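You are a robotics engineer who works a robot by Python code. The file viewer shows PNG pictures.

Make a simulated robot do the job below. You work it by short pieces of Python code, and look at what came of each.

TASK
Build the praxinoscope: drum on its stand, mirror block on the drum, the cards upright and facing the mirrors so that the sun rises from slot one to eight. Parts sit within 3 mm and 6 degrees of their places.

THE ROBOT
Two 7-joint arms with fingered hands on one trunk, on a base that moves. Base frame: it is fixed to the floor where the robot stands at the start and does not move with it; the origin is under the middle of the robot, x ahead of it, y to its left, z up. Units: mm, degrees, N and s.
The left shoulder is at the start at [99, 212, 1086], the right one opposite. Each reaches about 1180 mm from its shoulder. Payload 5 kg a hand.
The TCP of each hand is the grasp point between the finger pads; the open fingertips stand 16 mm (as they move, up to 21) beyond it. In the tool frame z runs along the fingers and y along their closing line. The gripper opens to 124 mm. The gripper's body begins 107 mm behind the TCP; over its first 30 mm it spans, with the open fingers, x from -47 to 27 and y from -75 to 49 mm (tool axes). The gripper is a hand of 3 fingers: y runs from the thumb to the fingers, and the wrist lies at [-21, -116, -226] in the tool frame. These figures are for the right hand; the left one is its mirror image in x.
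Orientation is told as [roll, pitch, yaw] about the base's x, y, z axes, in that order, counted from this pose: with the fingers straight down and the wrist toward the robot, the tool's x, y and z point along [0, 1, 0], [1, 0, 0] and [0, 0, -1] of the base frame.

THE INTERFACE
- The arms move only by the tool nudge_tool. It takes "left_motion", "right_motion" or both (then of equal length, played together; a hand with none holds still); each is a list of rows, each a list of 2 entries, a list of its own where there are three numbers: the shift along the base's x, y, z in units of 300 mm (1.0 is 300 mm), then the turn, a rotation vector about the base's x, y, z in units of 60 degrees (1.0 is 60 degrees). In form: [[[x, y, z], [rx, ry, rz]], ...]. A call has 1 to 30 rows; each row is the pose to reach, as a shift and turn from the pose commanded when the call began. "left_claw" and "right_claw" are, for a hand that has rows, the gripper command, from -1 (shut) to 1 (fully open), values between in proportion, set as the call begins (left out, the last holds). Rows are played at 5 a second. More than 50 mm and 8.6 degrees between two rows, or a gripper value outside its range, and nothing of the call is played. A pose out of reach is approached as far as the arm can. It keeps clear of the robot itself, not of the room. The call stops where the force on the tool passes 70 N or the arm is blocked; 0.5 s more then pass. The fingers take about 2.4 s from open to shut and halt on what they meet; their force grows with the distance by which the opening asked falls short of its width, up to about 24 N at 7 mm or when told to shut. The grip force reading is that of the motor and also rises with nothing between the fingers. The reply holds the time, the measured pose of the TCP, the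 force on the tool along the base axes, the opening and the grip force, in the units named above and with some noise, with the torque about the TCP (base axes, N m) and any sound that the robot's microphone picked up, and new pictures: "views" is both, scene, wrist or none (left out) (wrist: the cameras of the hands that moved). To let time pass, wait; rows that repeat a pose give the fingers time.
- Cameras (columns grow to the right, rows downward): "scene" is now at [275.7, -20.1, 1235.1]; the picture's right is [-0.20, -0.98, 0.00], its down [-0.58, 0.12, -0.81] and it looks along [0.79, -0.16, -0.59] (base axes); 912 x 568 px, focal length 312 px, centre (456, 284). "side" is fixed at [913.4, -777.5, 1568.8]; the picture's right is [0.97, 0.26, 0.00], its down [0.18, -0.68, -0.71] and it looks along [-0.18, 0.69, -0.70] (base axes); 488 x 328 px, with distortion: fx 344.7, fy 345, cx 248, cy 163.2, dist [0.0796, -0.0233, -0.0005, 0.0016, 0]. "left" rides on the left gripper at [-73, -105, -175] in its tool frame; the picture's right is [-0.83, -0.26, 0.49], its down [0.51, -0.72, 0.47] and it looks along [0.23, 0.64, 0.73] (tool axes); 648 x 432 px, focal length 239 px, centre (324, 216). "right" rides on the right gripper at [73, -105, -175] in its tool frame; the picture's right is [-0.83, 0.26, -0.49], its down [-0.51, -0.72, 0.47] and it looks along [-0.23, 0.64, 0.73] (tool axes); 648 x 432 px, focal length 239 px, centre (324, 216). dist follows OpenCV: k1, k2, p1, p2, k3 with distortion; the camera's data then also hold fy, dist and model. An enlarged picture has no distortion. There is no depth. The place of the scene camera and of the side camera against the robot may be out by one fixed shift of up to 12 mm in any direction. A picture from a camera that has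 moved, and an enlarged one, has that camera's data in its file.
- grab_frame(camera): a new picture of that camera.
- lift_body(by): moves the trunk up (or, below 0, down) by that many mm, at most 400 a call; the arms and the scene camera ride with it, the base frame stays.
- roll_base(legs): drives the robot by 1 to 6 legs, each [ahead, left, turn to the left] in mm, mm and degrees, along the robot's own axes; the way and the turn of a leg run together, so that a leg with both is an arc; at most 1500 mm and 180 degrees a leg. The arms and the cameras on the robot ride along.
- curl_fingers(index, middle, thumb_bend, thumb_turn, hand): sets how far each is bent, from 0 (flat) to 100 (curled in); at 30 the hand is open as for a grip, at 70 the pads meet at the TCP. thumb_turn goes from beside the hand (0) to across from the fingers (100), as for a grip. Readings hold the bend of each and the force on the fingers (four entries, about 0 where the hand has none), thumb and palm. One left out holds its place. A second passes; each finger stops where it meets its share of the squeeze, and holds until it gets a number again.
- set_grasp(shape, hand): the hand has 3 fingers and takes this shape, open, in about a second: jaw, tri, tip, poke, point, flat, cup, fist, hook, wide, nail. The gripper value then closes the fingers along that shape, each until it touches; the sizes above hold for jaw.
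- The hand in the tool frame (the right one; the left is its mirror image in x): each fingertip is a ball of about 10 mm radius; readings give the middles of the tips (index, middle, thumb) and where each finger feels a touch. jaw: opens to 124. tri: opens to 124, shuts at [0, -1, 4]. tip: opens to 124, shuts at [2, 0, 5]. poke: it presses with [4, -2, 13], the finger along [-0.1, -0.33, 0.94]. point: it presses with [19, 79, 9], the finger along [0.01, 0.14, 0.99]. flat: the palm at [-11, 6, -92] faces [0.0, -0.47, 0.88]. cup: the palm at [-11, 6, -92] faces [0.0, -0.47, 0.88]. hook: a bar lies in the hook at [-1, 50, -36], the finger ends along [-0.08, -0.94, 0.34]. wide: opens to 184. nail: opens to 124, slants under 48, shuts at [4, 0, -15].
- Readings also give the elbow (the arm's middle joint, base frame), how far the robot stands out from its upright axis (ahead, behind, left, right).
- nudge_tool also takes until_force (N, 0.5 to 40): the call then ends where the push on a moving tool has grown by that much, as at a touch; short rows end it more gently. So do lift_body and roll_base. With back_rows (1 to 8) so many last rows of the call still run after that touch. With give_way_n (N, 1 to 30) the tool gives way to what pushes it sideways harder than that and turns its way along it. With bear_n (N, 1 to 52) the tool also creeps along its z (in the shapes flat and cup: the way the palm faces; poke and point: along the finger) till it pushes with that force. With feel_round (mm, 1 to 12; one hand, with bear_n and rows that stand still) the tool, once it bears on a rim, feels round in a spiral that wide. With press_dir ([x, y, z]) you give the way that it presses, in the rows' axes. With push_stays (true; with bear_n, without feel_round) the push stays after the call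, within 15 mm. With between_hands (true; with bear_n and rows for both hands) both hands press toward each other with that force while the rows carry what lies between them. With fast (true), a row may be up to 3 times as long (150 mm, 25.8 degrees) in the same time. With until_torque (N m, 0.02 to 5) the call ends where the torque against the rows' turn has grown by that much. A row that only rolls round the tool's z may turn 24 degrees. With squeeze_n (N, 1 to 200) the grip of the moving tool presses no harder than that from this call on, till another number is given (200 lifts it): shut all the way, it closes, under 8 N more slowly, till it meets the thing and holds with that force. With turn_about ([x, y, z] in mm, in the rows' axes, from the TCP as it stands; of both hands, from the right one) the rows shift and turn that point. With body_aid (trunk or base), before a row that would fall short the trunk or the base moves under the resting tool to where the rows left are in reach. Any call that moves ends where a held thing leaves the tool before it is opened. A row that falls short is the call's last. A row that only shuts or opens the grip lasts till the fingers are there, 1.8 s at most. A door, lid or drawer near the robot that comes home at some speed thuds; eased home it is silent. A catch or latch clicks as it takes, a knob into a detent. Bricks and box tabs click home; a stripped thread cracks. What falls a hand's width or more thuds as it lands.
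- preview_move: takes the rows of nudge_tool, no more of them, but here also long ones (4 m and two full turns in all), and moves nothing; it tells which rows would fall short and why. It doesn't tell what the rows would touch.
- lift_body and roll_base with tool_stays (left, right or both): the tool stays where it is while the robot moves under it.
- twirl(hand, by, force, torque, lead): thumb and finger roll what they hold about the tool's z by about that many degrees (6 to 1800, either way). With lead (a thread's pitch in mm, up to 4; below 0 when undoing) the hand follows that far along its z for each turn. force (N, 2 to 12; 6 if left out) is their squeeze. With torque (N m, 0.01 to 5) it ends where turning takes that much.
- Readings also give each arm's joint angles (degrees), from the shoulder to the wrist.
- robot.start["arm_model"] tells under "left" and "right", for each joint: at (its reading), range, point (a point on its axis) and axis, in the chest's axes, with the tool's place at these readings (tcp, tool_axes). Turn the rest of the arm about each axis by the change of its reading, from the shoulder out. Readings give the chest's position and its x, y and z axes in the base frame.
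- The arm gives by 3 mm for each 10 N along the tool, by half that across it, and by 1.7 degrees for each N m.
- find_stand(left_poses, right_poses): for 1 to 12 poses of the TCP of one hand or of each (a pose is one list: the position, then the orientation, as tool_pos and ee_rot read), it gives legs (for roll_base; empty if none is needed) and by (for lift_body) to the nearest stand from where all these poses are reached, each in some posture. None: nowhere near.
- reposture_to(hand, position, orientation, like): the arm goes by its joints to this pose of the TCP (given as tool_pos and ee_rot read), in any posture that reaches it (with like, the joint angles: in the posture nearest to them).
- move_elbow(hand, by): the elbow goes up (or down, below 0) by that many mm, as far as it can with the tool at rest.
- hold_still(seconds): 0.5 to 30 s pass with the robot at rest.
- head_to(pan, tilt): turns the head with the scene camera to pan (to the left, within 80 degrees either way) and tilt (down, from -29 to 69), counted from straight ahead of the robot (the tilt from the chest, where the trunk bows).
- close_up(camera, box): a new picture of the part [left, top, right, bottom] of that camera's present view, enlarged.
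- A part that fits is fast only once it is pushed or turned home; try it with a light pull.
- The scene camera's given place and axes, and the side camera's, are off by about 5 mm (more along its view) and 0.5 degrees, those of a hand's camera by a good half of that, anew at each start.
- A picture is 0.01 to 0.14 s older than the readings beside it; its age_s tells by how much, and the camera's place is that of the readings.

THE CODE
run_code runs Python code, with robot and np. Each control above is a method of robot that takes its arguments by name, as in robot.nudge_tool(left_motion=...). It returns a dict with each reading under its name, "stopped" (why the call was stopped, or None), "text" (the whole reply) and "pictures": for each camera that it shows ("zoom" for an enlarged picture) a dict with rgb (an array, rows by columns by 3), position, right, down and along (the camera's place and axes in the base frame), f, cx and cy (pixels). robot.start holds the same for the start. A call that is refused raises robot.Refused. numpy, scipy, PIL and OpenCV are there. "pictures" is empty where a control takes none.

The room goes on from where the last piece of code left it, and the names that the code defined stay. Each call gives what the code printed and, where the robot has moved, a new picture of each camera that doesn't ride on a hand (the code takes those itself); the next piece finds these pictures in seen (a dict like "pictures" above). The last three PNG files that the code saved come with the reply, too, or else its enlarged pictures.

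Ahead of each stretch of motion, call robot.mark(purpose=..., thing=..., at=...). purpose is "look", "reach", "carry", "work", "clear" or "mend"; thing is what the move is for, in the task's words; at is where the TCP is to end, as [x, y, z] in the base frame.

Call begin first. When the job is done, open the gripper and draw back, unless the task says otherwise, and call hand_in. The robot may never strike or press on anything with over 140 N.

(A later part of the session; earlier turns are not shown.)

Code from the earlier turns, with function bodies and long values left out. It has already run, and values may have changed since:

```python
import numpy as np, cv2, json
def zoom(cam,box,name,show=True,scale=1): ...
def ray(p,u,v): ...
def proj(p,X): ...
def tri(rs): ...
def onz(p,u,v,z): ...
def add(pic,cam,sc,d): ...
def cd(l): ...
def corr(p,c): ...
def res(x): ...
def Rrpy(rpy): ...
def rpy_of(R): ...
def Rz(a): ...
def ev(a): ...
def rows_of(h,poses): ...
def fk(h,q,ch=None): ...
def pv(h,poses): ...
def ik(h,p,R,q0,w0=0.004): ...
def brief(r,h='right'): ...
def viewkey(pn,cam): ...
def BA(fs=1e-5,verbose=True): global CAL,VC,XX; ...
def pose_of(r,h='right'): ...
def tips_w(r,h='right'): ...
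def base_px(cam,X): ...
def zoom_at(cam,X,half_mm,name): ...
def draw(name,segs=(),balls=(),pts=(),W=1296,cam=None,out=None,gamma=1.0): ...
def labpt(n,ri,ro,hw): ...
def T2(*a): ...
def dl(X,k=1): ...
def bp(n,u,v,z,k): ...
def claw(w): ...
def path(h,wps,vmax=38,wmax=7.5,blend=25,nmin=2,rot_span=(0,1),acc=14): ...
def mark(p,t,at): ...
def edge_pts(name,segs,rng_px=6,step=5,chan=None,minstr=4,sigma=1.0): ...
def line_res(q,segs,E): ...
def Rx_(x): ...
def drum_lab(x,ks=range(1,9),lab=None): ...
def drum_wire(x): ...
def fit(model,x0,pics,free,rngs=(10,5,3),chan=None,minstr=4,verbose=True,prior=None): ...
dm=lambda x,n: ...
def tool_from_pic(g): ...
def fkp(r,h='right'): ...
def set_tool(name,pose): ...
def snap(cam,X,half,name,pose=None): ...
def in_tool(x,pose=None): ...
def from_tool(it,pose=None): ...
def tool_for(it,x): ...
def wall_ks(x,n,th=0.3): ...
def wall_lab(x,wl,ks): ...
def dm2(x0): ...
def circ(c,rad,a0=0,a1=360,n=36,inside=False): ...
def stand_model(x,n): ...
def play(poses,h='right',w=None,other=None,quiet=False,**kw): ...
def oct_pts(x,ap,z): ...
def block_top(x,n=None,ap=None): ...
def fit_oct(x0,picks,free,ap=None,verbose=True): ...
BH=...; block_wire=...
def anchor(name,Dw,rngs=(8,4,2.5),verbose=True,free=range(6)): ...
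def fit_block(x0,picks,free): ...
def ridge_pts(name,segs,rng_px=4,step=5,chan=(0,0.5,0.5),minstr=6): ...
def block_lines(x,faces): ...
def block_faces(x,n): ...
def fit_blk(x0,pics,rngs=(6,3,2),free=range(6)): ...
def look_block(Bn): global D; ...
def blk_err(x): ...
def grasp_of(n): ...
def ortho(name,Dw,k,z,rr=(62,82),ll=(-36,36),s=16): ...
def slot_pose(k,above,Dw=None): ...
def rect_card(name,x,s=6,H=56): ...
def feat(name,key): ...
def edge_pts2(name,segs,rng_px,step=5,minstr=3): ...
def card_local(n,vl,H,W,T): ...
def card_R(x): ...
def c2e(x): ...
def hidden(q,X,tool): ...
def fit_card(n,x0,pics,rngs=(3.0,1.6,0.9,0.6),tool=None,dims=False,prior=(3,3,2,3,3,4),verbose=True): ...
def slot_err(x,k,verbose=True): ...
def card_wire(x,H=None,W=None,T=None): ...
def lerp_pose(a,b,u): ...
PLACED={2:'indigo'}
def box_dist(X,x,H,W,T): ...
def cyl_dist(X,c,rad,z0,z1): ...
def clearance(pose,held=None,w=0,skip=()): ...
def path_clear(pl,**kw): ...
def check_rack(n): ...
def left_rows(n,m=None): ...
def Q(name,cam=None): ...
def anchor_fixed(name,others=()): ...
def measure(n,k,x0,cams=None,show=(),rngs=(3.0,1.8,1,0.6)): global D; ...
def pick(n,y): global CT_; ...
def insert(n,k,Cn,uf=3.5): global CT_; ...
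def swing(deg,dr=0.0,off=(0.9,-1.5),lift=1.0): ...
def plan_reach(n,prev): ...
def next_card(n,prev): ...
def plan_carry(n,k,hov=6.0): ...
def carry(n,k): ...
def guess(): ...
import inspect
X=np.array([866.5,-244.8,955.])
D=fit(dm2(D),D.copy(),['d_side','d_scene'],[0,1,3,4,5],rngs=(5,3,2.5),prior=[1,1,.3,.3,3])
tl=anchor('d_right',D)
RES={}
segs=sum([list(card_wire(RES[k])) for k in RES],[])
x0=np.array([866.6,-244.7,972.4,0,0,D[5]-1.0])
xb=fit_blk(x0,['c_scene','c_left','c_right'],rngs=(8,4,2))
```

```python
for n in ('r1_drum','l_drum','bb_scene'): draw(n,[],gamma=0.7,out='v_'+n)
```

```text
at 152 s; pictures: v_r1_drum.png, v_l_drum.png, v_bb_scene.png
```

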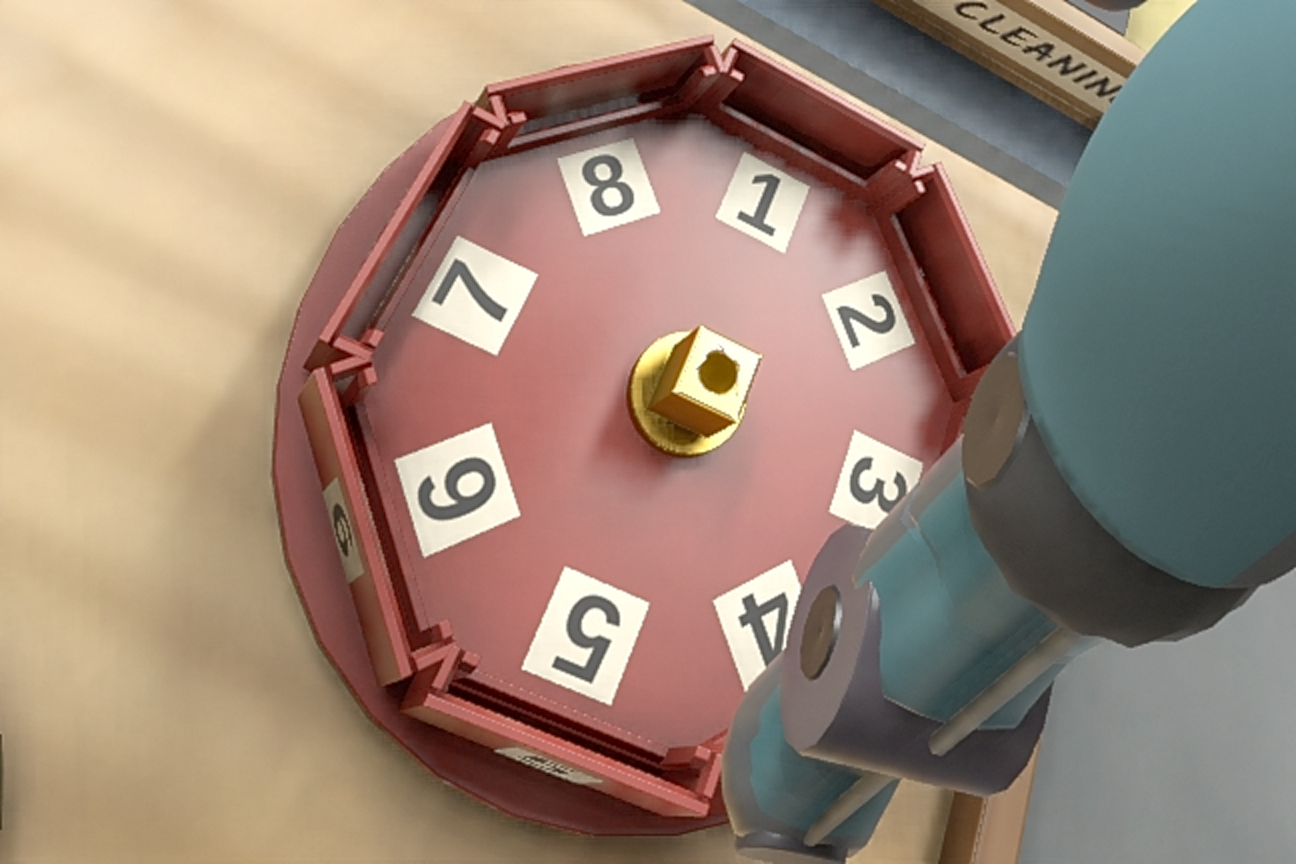

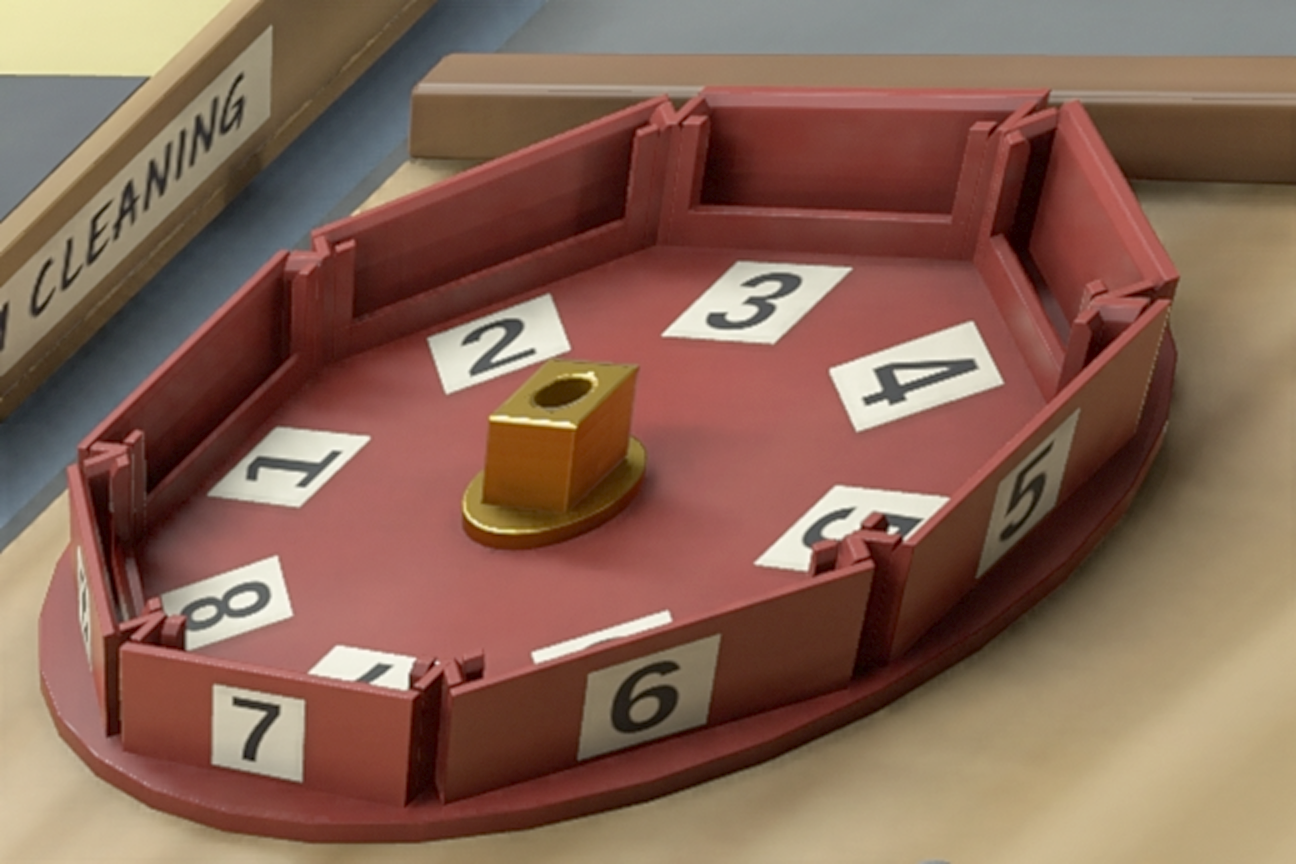

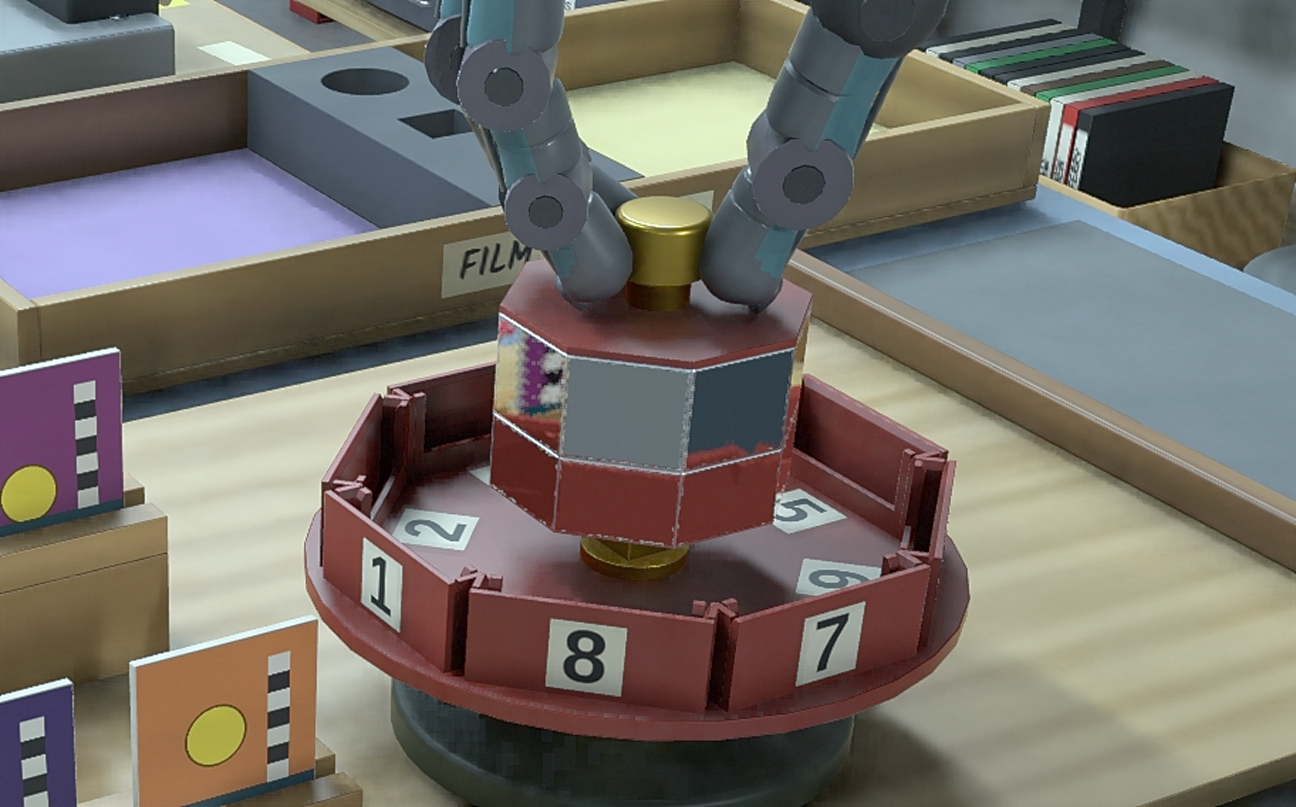

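Request:
hand_in()

```text
Handed in.
```

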